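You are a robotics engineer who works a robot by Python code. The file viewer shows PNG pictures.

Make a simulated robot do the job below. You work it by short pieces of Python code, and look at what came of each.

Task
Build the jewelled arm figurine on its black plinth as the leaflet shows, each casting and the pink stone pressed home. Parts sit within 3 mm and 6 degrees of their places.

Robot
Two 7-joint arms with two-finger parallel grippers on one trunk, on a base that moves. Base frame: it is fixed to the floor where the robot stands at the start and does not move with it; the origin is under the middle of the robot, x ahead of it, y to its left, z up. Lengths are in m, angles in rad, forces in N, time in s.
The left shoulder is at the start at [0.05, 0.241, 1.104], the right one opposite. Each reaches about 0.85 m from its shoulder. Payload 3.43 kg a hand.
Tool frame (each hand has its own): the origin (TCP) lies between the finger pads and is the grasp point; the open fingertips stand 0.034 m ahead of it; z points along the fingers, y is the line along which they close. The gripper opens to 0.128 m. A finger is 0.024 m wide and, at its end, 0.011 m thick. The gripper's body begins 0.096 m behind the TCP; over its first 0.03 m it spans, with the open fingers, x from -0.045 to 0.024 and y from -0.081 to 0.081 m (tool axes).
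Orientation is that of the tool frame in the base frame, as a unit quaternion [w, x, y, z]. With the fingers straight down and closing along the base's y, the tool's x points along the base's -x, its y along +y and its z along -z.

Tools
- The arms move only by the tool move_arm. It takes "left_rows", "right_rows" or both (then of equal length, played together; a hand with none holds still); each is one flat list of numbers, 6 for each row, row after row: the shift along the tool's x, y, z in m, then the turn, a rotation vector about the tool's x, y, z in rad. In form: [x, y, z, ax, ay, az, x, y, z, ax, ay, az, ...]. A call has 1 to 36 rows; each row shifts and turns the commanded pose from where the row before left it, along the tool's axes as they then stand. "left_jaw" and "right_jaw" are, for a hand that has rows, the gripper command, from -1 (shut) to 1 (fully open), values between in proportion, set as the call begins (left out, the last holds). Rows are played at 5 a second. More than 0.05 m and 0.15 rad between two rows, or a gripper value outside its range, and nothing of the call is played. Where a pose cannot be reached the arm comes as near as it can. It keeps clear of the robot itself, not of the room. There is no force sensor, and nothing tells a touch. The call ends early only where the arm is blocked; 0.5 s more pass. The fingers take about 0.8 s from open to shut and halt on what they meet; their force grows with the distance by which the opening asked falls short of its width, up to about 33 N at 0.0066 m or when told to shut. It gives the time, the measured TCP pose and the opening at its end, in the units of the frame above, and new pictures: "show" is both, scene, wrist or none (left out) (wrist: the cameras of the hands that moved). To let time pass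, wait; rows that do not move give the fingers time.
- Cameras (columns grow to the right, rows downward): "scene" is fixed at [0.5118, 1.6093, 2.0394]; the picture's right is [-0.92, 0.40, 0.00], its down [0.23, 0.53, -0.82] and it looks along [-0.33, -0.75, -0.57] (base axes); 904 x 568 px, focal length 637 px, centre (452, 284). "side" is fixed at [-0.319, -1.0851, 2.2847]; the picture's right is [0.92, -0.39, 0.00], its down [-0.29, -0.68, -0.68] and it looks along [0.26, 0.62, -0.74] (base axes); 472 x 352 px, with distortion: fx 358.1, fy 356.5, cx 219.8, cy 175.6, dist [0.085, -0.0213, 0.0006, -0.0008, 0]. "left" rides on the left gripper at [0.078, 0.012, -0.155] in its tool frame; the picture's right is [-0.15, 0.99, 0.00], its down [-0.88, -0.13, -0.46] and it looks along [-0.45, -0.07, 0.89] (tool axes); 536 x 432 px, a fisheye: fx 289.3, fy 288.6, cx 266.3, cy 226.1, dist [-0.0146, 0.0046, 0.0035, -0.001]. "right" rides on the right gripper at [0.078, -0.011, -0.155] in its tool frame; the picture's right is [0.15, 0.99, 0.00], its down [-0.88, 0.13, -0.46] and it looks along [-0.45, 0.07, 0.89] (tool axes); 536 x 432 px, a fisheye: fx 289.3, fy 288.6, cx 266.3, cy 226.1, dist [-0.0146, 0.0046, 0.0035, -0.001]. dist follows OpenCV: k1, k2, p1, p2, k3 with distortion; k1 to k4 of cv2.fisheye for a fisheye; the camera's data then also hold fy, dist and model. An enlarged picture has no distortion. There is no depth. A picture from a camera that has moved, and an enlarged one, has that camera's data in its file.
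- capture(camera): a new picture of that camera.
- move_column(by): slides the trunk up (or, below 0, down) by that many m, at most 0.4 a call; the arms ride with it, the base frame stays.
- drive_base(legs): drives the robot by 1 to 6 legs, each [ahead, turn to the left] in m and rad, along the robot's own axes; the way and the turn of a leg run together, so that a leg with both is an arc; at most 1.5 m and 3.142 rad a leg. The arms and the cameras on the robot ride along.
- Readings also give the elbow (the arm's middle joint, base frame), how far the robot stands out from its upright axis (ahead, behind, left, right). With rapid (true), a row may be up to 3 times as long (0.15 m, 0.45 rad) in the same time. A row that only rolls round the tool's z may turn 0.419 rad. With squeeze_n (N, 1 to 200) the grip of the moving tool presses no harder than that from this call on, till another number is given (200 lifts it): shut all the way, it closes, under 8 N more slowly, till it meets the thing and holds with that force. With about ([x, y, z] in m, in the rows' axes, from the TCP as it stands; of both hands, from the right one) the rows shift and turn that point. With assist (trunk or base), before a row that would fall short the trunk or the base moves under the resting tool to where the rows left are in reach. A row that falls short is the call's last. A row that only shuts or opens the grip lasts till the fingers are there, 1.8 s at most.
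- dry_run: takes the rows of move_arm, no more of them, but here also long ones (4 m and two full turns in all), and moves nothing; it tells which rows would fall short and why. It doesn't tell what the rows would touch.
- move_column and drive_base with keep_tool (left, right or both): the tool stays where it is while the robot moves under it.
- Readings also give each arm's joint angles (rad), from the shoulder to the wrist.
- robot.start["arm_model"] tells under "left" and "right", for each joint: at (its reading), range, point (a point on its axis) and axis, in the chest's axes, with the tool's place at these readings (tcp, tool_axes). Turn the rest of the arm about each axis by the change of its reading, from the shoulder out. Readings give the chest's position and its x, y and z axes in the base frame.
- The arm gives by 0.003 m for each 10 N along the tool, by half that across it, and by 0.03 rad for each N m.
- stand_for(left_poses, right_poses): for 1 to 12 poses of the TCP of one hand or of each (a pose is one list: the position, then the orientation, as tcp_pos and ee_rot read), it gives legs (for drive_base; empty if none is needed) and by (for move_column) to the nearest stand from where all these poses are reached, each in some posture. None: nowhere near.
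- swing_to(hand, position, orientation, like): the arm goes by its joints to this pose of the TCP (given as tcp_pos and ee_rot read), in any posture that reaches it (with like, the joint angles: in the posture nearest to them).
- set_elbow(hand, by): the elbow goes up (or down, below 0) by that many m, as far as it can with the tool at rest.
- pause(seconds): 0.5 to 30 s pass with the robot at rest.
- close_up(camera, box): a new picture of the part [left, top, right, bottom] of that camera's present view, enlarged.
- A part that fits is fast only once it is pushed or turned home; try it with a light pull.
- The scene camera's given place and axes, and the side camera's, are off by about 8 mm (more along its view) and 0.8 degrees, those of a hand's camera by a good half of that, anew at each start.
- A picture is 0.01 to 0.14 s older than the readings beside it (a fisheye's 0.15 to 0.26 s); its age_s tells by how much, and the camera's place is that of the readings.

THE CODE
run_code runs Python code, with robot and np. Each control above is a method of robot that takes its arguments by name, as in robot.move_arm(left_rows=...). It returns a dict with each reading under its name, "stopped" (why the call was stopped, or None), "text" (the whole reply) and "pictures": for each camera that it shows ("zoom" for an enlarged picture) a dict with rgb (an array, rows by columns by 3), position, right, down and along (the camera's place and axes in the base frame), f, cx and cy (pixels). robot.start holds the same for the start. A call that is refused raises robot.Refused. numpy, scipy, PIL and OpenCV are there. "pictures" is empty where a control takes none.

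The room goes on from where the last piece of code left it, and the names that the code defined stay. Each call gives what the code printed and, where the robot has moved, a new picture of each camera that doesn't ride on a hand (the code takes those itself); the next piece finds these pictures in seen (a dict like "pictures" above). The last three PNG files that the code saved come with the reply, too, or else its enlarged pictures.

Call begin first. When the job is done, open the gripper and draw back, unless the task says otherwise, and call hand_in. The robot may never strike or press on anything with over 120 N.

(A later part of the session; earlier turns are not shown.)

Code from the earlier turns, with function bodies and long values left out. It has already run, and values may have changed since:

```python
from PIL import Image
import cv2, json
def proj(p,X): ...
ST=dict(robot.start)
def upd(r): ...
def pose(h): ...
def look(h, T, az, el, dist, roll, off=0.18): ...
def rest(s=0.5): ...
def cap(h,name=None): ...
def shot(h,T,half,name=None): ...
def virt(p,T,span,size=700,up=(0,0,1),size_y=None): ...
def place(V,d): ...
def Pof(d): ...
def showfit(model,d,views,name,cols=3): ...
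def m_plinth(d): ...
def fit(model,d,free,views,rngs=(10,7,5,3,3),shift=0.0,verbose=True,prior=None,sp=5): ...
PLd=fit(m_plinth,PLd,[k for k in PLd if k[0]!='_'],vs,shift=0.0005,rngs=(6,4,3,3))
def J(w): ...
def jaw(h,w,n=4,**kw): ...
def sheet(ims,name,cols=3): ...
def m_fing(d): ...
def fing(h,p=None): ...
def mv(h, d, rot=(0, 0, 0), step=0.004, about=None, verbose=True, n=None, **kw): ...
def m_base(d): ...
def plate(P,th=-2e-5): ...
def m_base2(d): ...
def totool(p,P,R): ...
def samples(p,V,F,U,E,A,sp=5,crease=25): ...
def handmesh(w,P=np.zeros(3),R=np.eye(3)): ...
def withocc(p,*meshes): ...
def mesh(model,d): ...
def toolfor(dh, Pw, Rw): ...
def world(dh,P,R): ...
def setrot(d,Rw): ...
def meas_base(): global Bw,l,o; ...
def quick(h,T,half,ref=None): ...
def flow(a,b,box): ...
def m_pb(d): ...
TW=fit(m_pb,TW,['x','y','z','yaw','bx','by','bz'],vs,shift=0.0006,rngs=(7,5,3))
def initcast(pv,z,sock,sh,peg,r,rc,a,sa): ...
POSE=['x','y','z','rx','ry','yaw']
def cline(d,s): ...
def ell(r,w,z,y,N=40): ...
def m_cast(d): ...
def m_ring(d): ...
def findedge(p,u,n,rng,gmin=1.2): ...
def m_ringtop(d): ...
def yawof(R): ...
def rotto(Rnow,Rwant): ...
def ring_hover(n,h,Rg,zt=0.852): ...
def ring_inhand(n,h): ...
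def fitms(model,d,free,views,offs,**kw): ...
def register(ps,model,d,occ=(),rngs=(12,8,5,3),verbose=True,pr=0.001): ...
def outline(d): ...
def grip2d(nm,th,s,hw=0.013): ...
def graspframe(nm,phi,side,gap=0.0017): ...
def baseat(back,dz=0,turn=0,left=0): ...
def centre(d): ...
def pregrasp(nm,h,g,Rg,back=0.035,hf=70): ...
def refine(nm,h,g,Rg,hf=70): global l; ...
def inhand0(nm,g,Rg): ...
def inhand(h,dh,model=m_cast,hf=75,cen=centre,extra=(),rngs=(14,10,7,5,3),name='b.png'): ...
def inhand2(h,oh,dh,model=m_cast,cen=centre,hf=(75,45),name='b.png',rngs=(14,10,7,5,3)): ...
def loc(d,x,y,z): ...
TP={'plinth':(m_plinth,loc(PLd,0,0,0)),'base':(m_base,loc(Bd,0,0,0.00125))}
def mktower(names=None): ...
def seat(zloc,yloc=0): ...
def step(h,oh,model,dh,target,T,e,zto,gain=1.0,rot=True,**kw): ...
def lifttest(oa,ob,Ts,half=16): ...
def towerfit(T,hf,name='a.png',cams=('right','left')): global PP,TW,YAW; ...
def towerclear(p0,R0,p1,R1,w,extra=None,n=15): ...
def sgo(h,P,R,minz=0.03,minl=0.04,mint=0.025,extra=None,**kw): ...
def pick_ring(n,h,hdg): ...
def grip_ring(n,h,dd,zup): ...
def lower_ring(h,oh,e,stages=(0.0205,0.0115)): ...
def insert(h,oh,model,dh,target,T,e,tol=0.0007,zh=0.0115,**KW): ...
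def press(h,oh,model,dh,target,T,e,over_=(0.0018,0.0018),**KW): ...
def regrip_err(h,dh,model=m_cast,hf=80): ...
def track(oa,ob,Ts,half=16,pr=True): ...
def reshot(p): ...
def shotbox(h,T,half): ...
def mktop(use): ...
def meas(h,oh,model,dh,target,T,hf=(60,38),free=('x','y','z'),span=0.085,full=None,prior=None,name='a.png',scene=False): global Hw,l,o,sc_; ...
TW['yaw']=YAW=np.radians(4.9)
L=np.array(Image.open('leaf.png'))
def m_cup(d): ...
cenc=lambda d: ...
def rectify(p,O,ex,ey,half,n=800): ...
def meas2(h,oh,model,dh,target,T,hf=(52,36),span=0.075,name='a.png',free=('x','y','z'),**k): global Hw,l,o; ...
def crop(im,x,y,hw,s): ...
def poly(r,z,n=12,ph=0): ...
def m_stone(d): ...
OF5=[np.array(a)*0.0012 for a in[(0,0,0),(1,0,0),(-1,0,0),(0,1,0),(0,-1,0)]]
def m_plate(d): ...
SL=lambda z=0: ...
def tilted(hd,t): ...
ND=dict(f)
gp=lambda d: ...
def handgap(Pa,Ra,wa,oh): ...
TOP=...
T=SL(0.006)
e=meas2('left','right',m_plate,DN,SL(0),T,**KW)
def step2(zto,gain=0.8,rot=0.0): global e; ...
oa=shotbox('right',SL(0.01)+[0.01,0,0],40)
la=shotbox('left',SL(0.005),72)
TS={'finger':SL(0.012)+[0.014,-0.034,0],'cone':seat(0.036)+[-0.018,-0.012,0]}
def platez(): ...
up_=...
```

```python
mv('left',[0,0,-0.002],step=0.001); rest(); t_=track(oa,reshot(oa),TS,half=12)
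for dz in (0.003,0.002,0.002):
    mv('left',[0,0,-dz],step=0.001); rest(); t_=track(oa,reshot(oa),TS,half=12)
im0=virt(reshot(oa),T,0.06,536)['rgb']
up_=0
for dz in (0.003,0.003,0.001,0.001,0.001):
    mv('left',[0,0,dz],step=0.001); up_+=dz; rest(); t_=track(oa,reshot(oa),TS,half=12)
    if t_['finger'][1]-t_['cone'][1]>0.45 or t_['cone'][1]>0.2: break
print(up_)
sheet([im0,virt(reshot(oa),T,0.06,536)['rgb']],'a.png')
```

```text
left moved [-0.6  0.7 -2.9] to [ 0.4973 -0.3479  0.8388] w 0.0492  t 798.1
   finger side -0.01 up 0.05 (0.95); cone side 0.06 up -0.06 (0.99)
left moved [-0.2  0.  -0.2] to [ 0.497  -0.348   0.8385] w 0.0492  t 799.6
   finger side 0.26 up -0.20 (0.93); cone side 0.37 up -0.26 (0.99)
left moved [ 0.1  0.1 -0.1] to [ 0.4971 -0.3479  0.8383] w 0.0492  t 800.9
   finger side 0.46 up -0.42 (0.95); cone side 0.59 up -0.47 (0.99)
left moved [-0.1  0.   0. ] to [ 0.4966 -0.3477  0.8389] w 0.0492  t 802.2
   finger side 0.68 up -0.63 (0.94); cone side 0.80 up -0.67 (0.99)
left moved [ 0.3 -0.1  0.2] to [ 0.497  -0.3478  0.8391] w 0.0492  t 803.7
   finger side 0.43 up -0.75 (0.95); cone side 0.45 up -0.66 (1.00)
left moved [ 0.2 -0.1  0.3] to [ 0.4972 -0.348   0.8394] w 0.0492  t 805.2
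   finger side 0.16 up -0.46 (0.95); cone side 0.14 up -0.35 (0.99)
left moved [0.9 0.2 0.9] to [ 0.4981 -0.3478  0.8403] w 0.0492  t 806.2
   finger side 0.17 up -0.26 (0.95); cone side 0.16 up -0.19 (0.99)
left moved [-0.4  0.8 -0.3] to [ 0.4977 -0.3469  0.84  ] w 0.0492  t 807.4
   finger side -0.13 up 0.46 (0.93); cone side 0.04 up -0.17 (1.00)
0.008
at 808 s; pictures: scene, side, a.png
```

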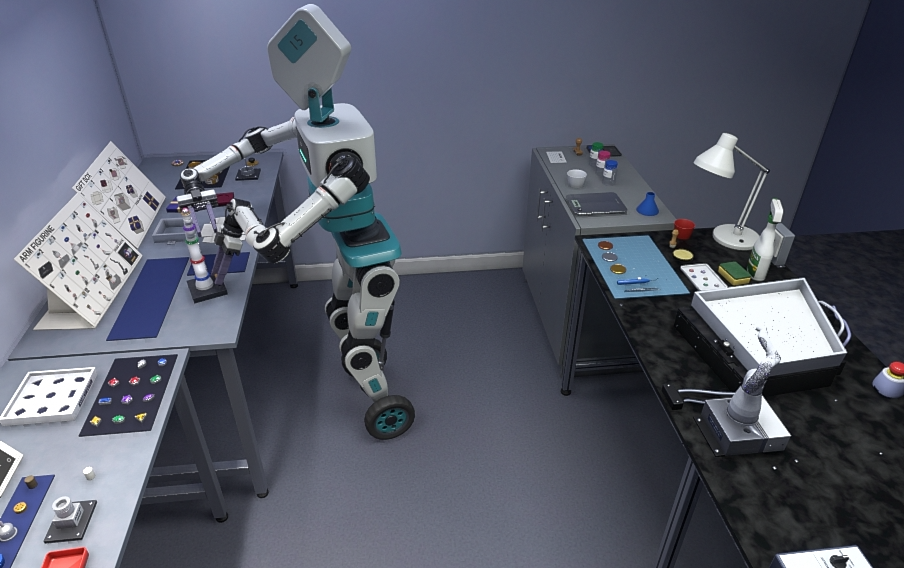

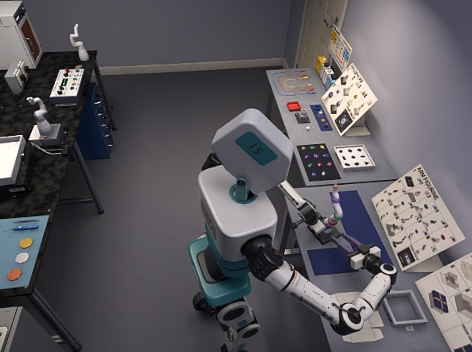

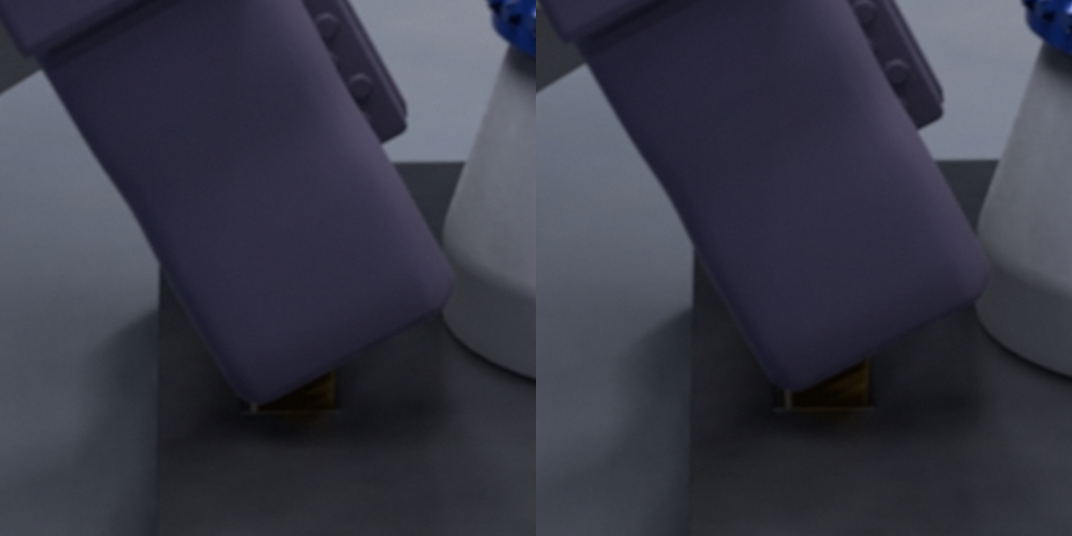

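```python
mv('left',[0,0,-0.0013],step=0.001); rest(); t_=track(oa,reshot(oa),TS,half=12)
jaw('left',0.068,n=6)
P,R=pose('left'); mv('left',-R[:,2]*0.02,step=0.004); mv('left',-R[:,2]*0.025+[-0.02,0,0],step=0.01); rest()
TP['plate']=(m_plate,loc(ND,(PLd['s0']+PLd['s1'])/2,0,-0.007)); TOWER=mktower()
l=shot('left',SL(0.01),65); o=shot('right',SL(0.01),36)
hm=handmesh(ST['left_width'],l['P'],l['R']); d=dict(ND); X=SL(-0.007); d.update(x=X[0],y=X[1],z=X[2],yaw=YAW); pm=mesh(m_plate,d); tm=mesh(TOP,TW)
l,=register([l],TOP,TW,[pm,hm]); o,=register([o],TOP,TW,[pm,hm])
f=fitms(m_plate,d,POSE,[withocc(l,tm,hm),withocc(o,tm,hm)],OF5,rngs=(8,5,3,3),prior=dict(rx=0.05,ry=0.05,yaw=0.05))
print((Pof(f)-X)*1000,np.degrees([f['rx'],f['ry'],f['yaw']-YAW]),f['_score'])
sheet([virt(l,SL(0.012),0.12,600)['rgb'],virt(o,SL(0.01),0.07,600)['rgb']],'a.png')
```

```text
left moved [-0.2 -0.2 -0.7] to [ 0.4978 -0.3474  0.8398] w 0.0492  t 808.3
   finger side -0.07 up 0.17 (0.94); cone side -0.00 up -0.01 (1.00)
jaw left 0.068 None 810.6
left moved [-8.3 -0.9 18.9] to [ 0.4887 -0.3493  0.8571] w 0.068  t 811.9
left moved [-32.7  -0.8  19.9] to [ 0.456  -0.3501  0.877 ] w 0.068  t 813.2
  reg left [ 0.41 -0.54  0.3 ] sc 0.79
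  reg right [ 1.16 -1.7   0.5 ] sc 0.62
[ 0.8678 -0.2939 -0.0941] [-0.4383 -2.3994 -0.1023] 0.7681094329385721
at 814 s; pictures: scene, side, a.png
```

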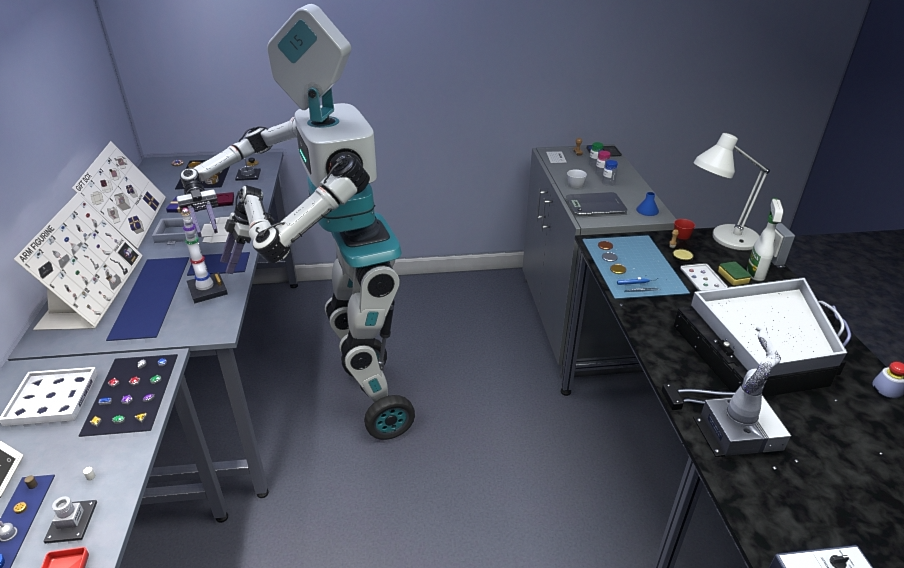

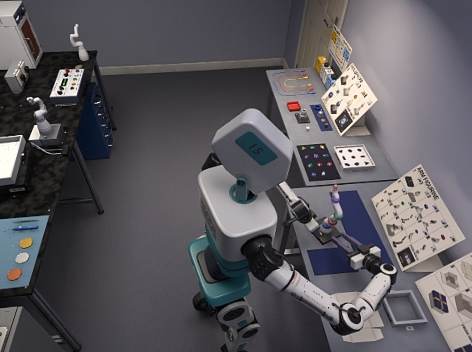

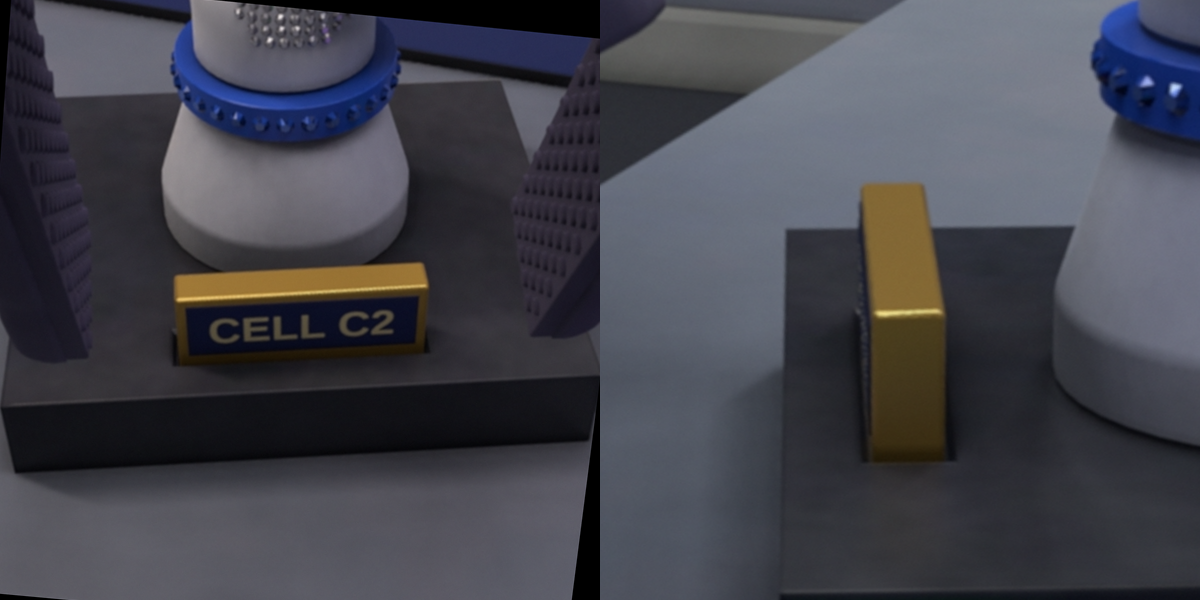

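```python
Pr,Rr=look('right',[0.553,-0.36,0.96],np.degrees(YAW)+75,-12,0.40,0,off=0)
ok=sgo('right',Pr,Rr,step=0.015); print(ST['right_joint angles'],ST['right_elbow'])
P,R=pose('left'); ok=sgo('left',[0.40,-0.33,0.93],R,step=0.015); rest(); print(ST['left_joint angles'],ST['left_elbow'])
Tm=np.array([0.553,-0.355,0.945])
r_=shot('right',Tm,150); l_=cap('left'); s_=shot('scene',Tm,62)
sheet([virt(r_,Tm,0.38,800)['rgb'],virt(s_,Tm,0.38,800)['rgb']],'a.png')
Image.fromarray(l_['rgb']).save('b.png')
```

```text
right at [ 0.5013 -0.5798  1.0892] err mm [-0.7545 -1.9788  1.9661] ang deg 0.24 w 0.0423 t 816.5
[0.876, 1.108, -0.874, 1.518, 2.602, -1.152, -1.429] [0.1666, -0.8628, 1.1355]
left at [ 0.3986 -0.3319  0.9323] err mm [-1.4 -1.9  2.3] ang deg 0.20 w 0.068 t 818.1
[1.218, 0.278, -1.55, 2.135, 0.775, -1.864, 1.866] [0.3579, -0.0533, 1.1134]
at 819 s; pictures: scene, side, a.png, b.png
```

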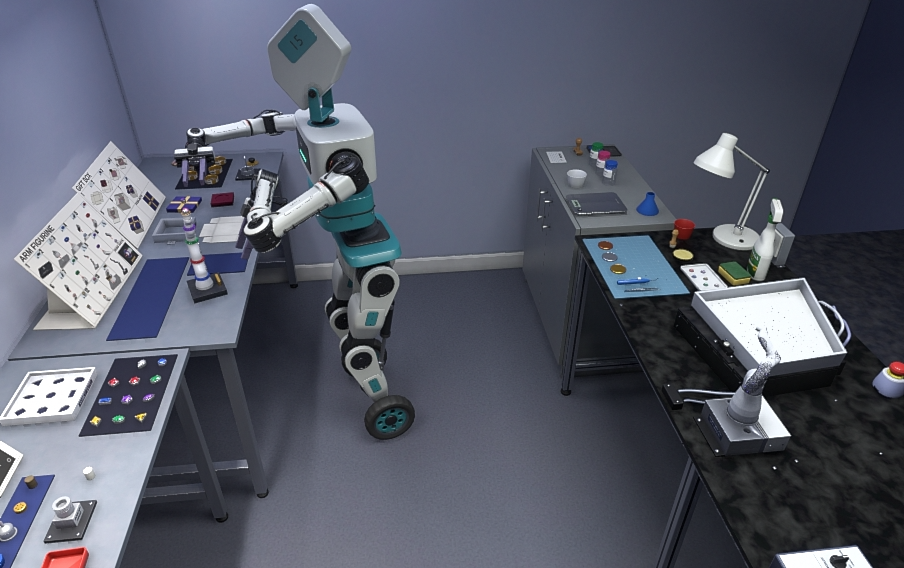

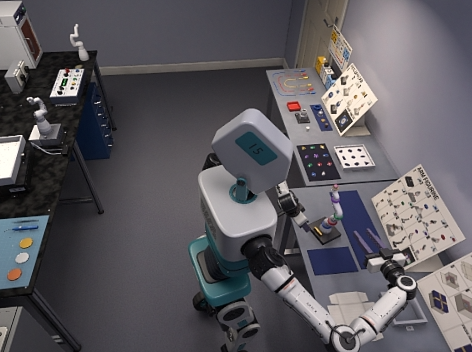

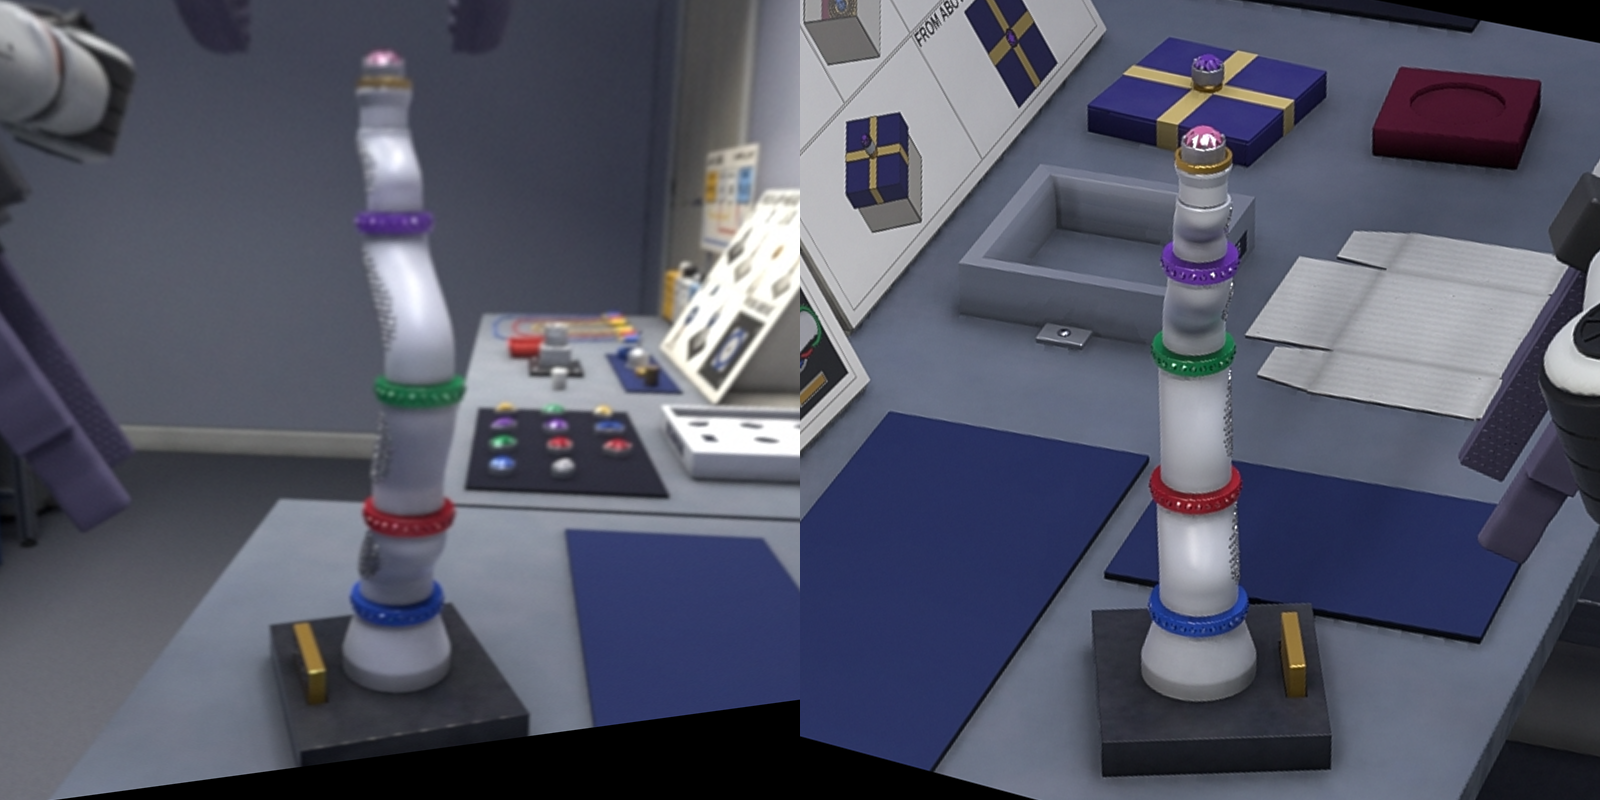

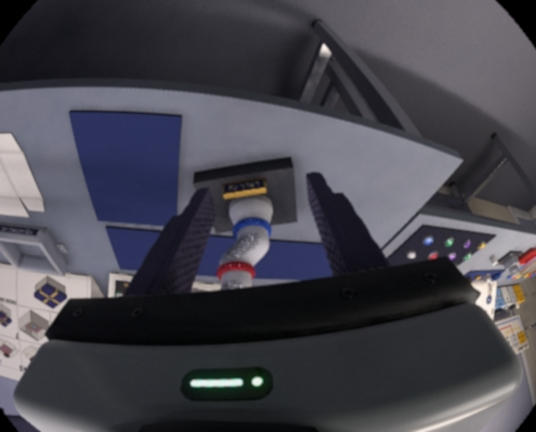

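```python
ims=[]
for k in ('base','blue','red','green','purple','cup'):
    d=TP[k][1]; X=place(np.array([[d['x'],d['y'],d['z']+0.005]]),TW)[0]
    p=shot('right',X,32); ims.append(virt(p,X,0.07,500)['rgb'])
sheet(ims,'a.png')
s0=robot.start['pictures']['scene']['rgb']; s1=cap('scene')['rgb']
d0=robot.start['pictures']['side']['rgb']; d1=cap('side')['rgb']
def nd(a,b):
    a=cv2.GaussianBlur(a.astype(np.float32),(0,0),0.8); b=cv2.GaussianBlur(b.astype(np.float32),(0,0),0.8); b*=a.mean()/b.mean(); return np.clip(np.abs(a-b)*4,0,255).astype(np.uint8)
sheet([s0,s1,nd(s0,s1),cv2.resize(nd(d0,d1),None,fx=1.6,fy=1.6)],'b.png',2)
```

```text
at 819 s; pictures: a.png, b.png
```

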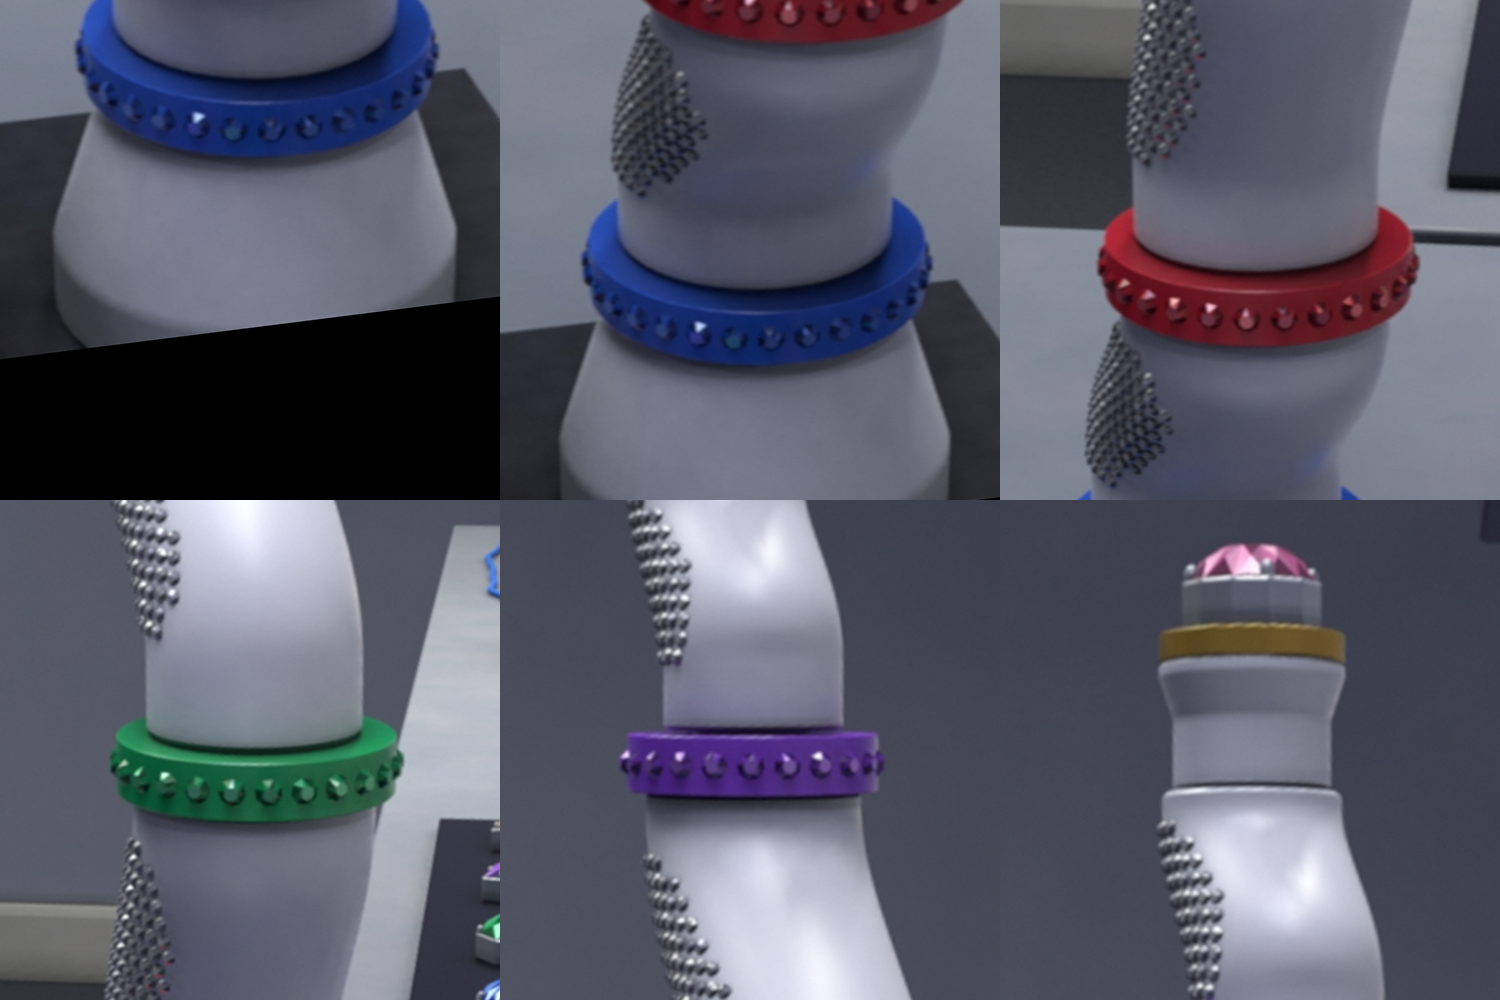

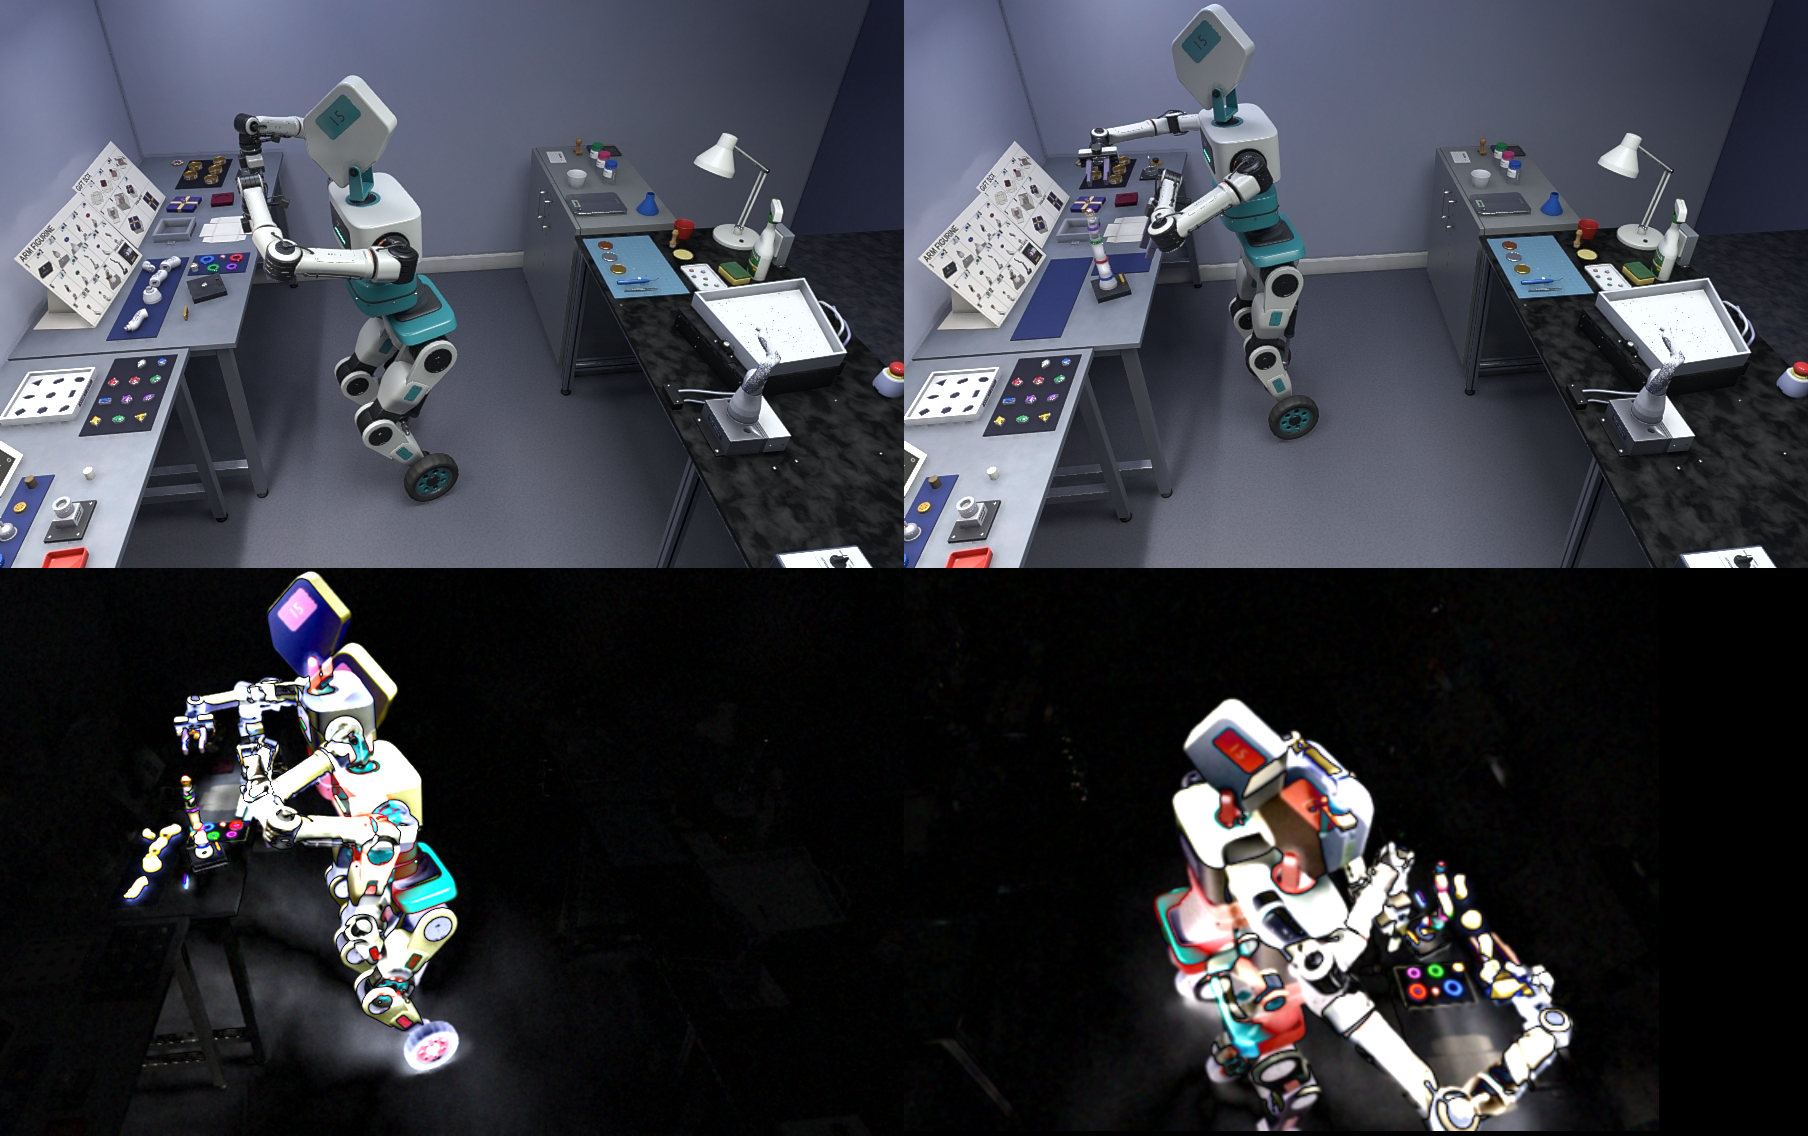

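```python
r=upd(robot.drive_base(legs=[[-0.14,0]])); print(r['stopped'],ST['robot x, y, heading'],pose('right')[0],pose('left')[0])
Pr,Rr=look('right',[0.553,-0.355,0.95],28,-8,0.46,0,off=0.12); print(Pr,handgap(Pr,Rr,0.128,'left'))
P,R=pose('left'); sgo('left',P+[0.03,0.16,0.05],R,step=0.02,jaw=1.0)
ok=sgo('right',Pr,Rr,step=0.02,jaw=1.0)
if not ok: jaw('right',0.128,n=5)
rest(3.0)
print(ST['left_width'],ST['right_width'],pose('left')[0],pose('right')[0],towerclear(*pose('left'),*pose('left'),0.128),towerclear(*pose('right'),*pose('right'),0.128))
r_=shot('right',Tm,135); f=fit(TOWER,TW,['x','y','z','yaw'],[withocc(r_,handmesh(0.128,r_['P'],r_['R']))],rngs=(8,5,3),prior=dict(z=0.001,x=0.001,yaw=0.02))
a=virt(r_,Tm,0.38,700)['rgb']; b=cv2.resize(L[955:1365,1200:1580],(649,700),interpolation=cv2.INTER_CUBIC)
sheet([a,b[...,:3]],'a.png')
d1=cap('side')['rgb']; sheet([cv2.resize(x[170:330,270:430],None,fx=4,fy=4,interpolation=cv2.INTER_CUBIC) for x in(d0,d1)],'b.png')
```

```text
None [-0.1302, -0.338, -0.043] [ 0.3622 -0.5721  1.0886] [ 0.2591 -0.3253  0.9299]
[ 0.2956 -0.4794  1.0496] 0.00272354133774712
left at [ 0.2882 -0.1646  0.9818] err mm [-0.9  0.7  1.9] ang deg 0.16 w 0.1281 t 822.7
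NOT GOING 0.205 0.421 0.213 right hand would fall short: row 7 (row 7: joint 4 at its end (1 is at the shoulder); short by 0.013 m and 0.087 rad; the last pose is in reach with the trunk moved by -0.25 m; with assist the robot looks for a place from which the rows are in reach)
jaw right 0.1275 None 824.8
0.1281 0.1275 [ 0.2882 -0.1647  0.9815] [ 0.3614 -0.5721  1.0893] 0.245 0.213
fit n 665 / 675 med 0.44 px sc 0.73 x=552.58(0.28) y=-344.08(0.45) z=800.26(0.26) yaw=4.49(0.28)deg
at 828 s; pictures: scene, side, a.png, b.png
```

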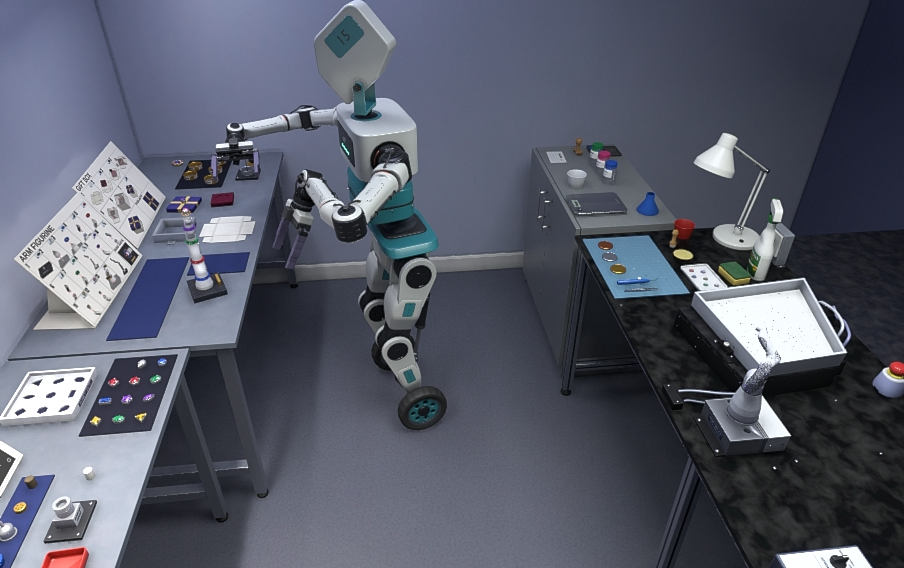

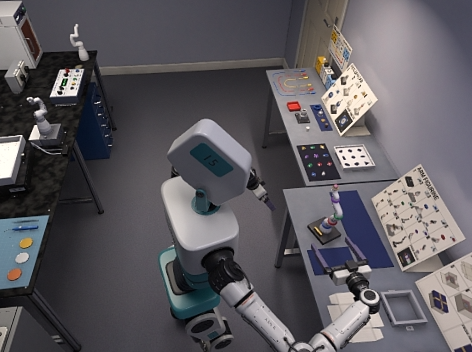

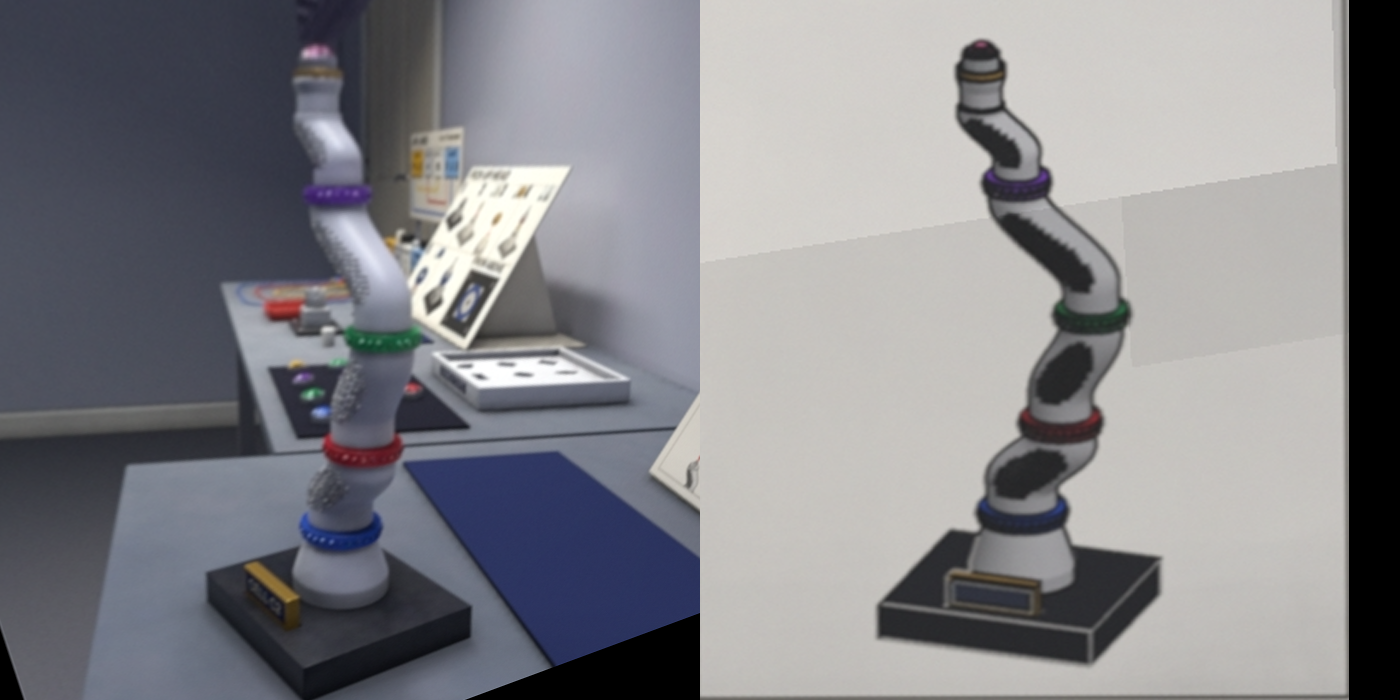

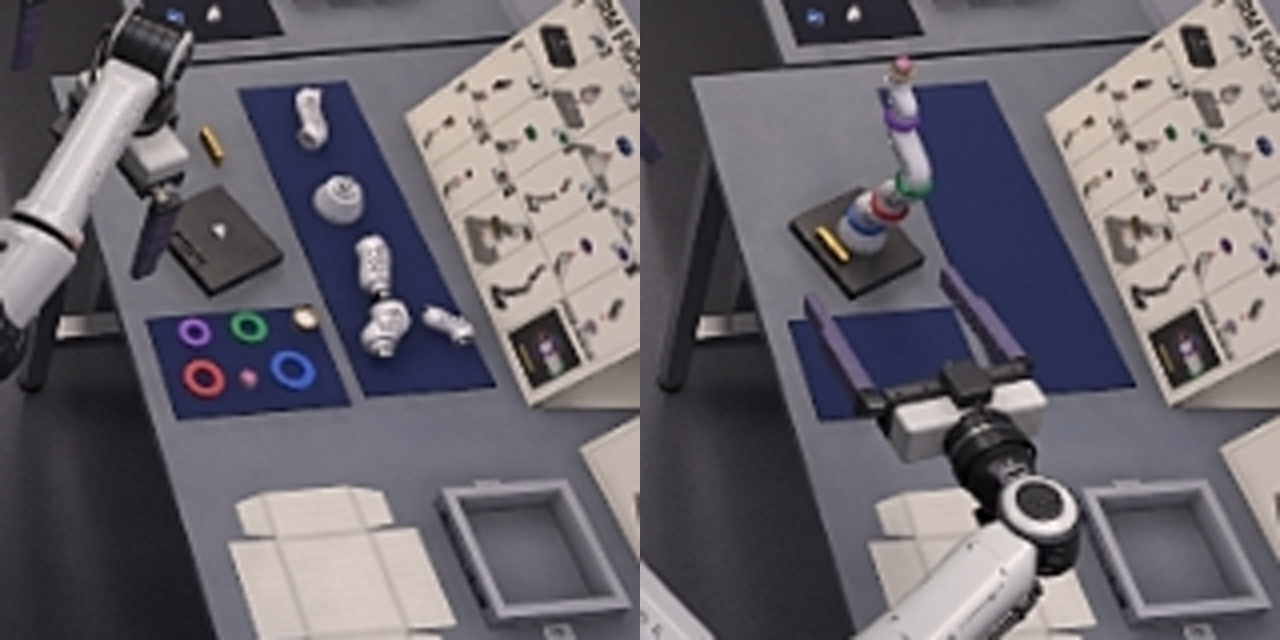

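Request:
hand_in()

```text
Handed in.
```

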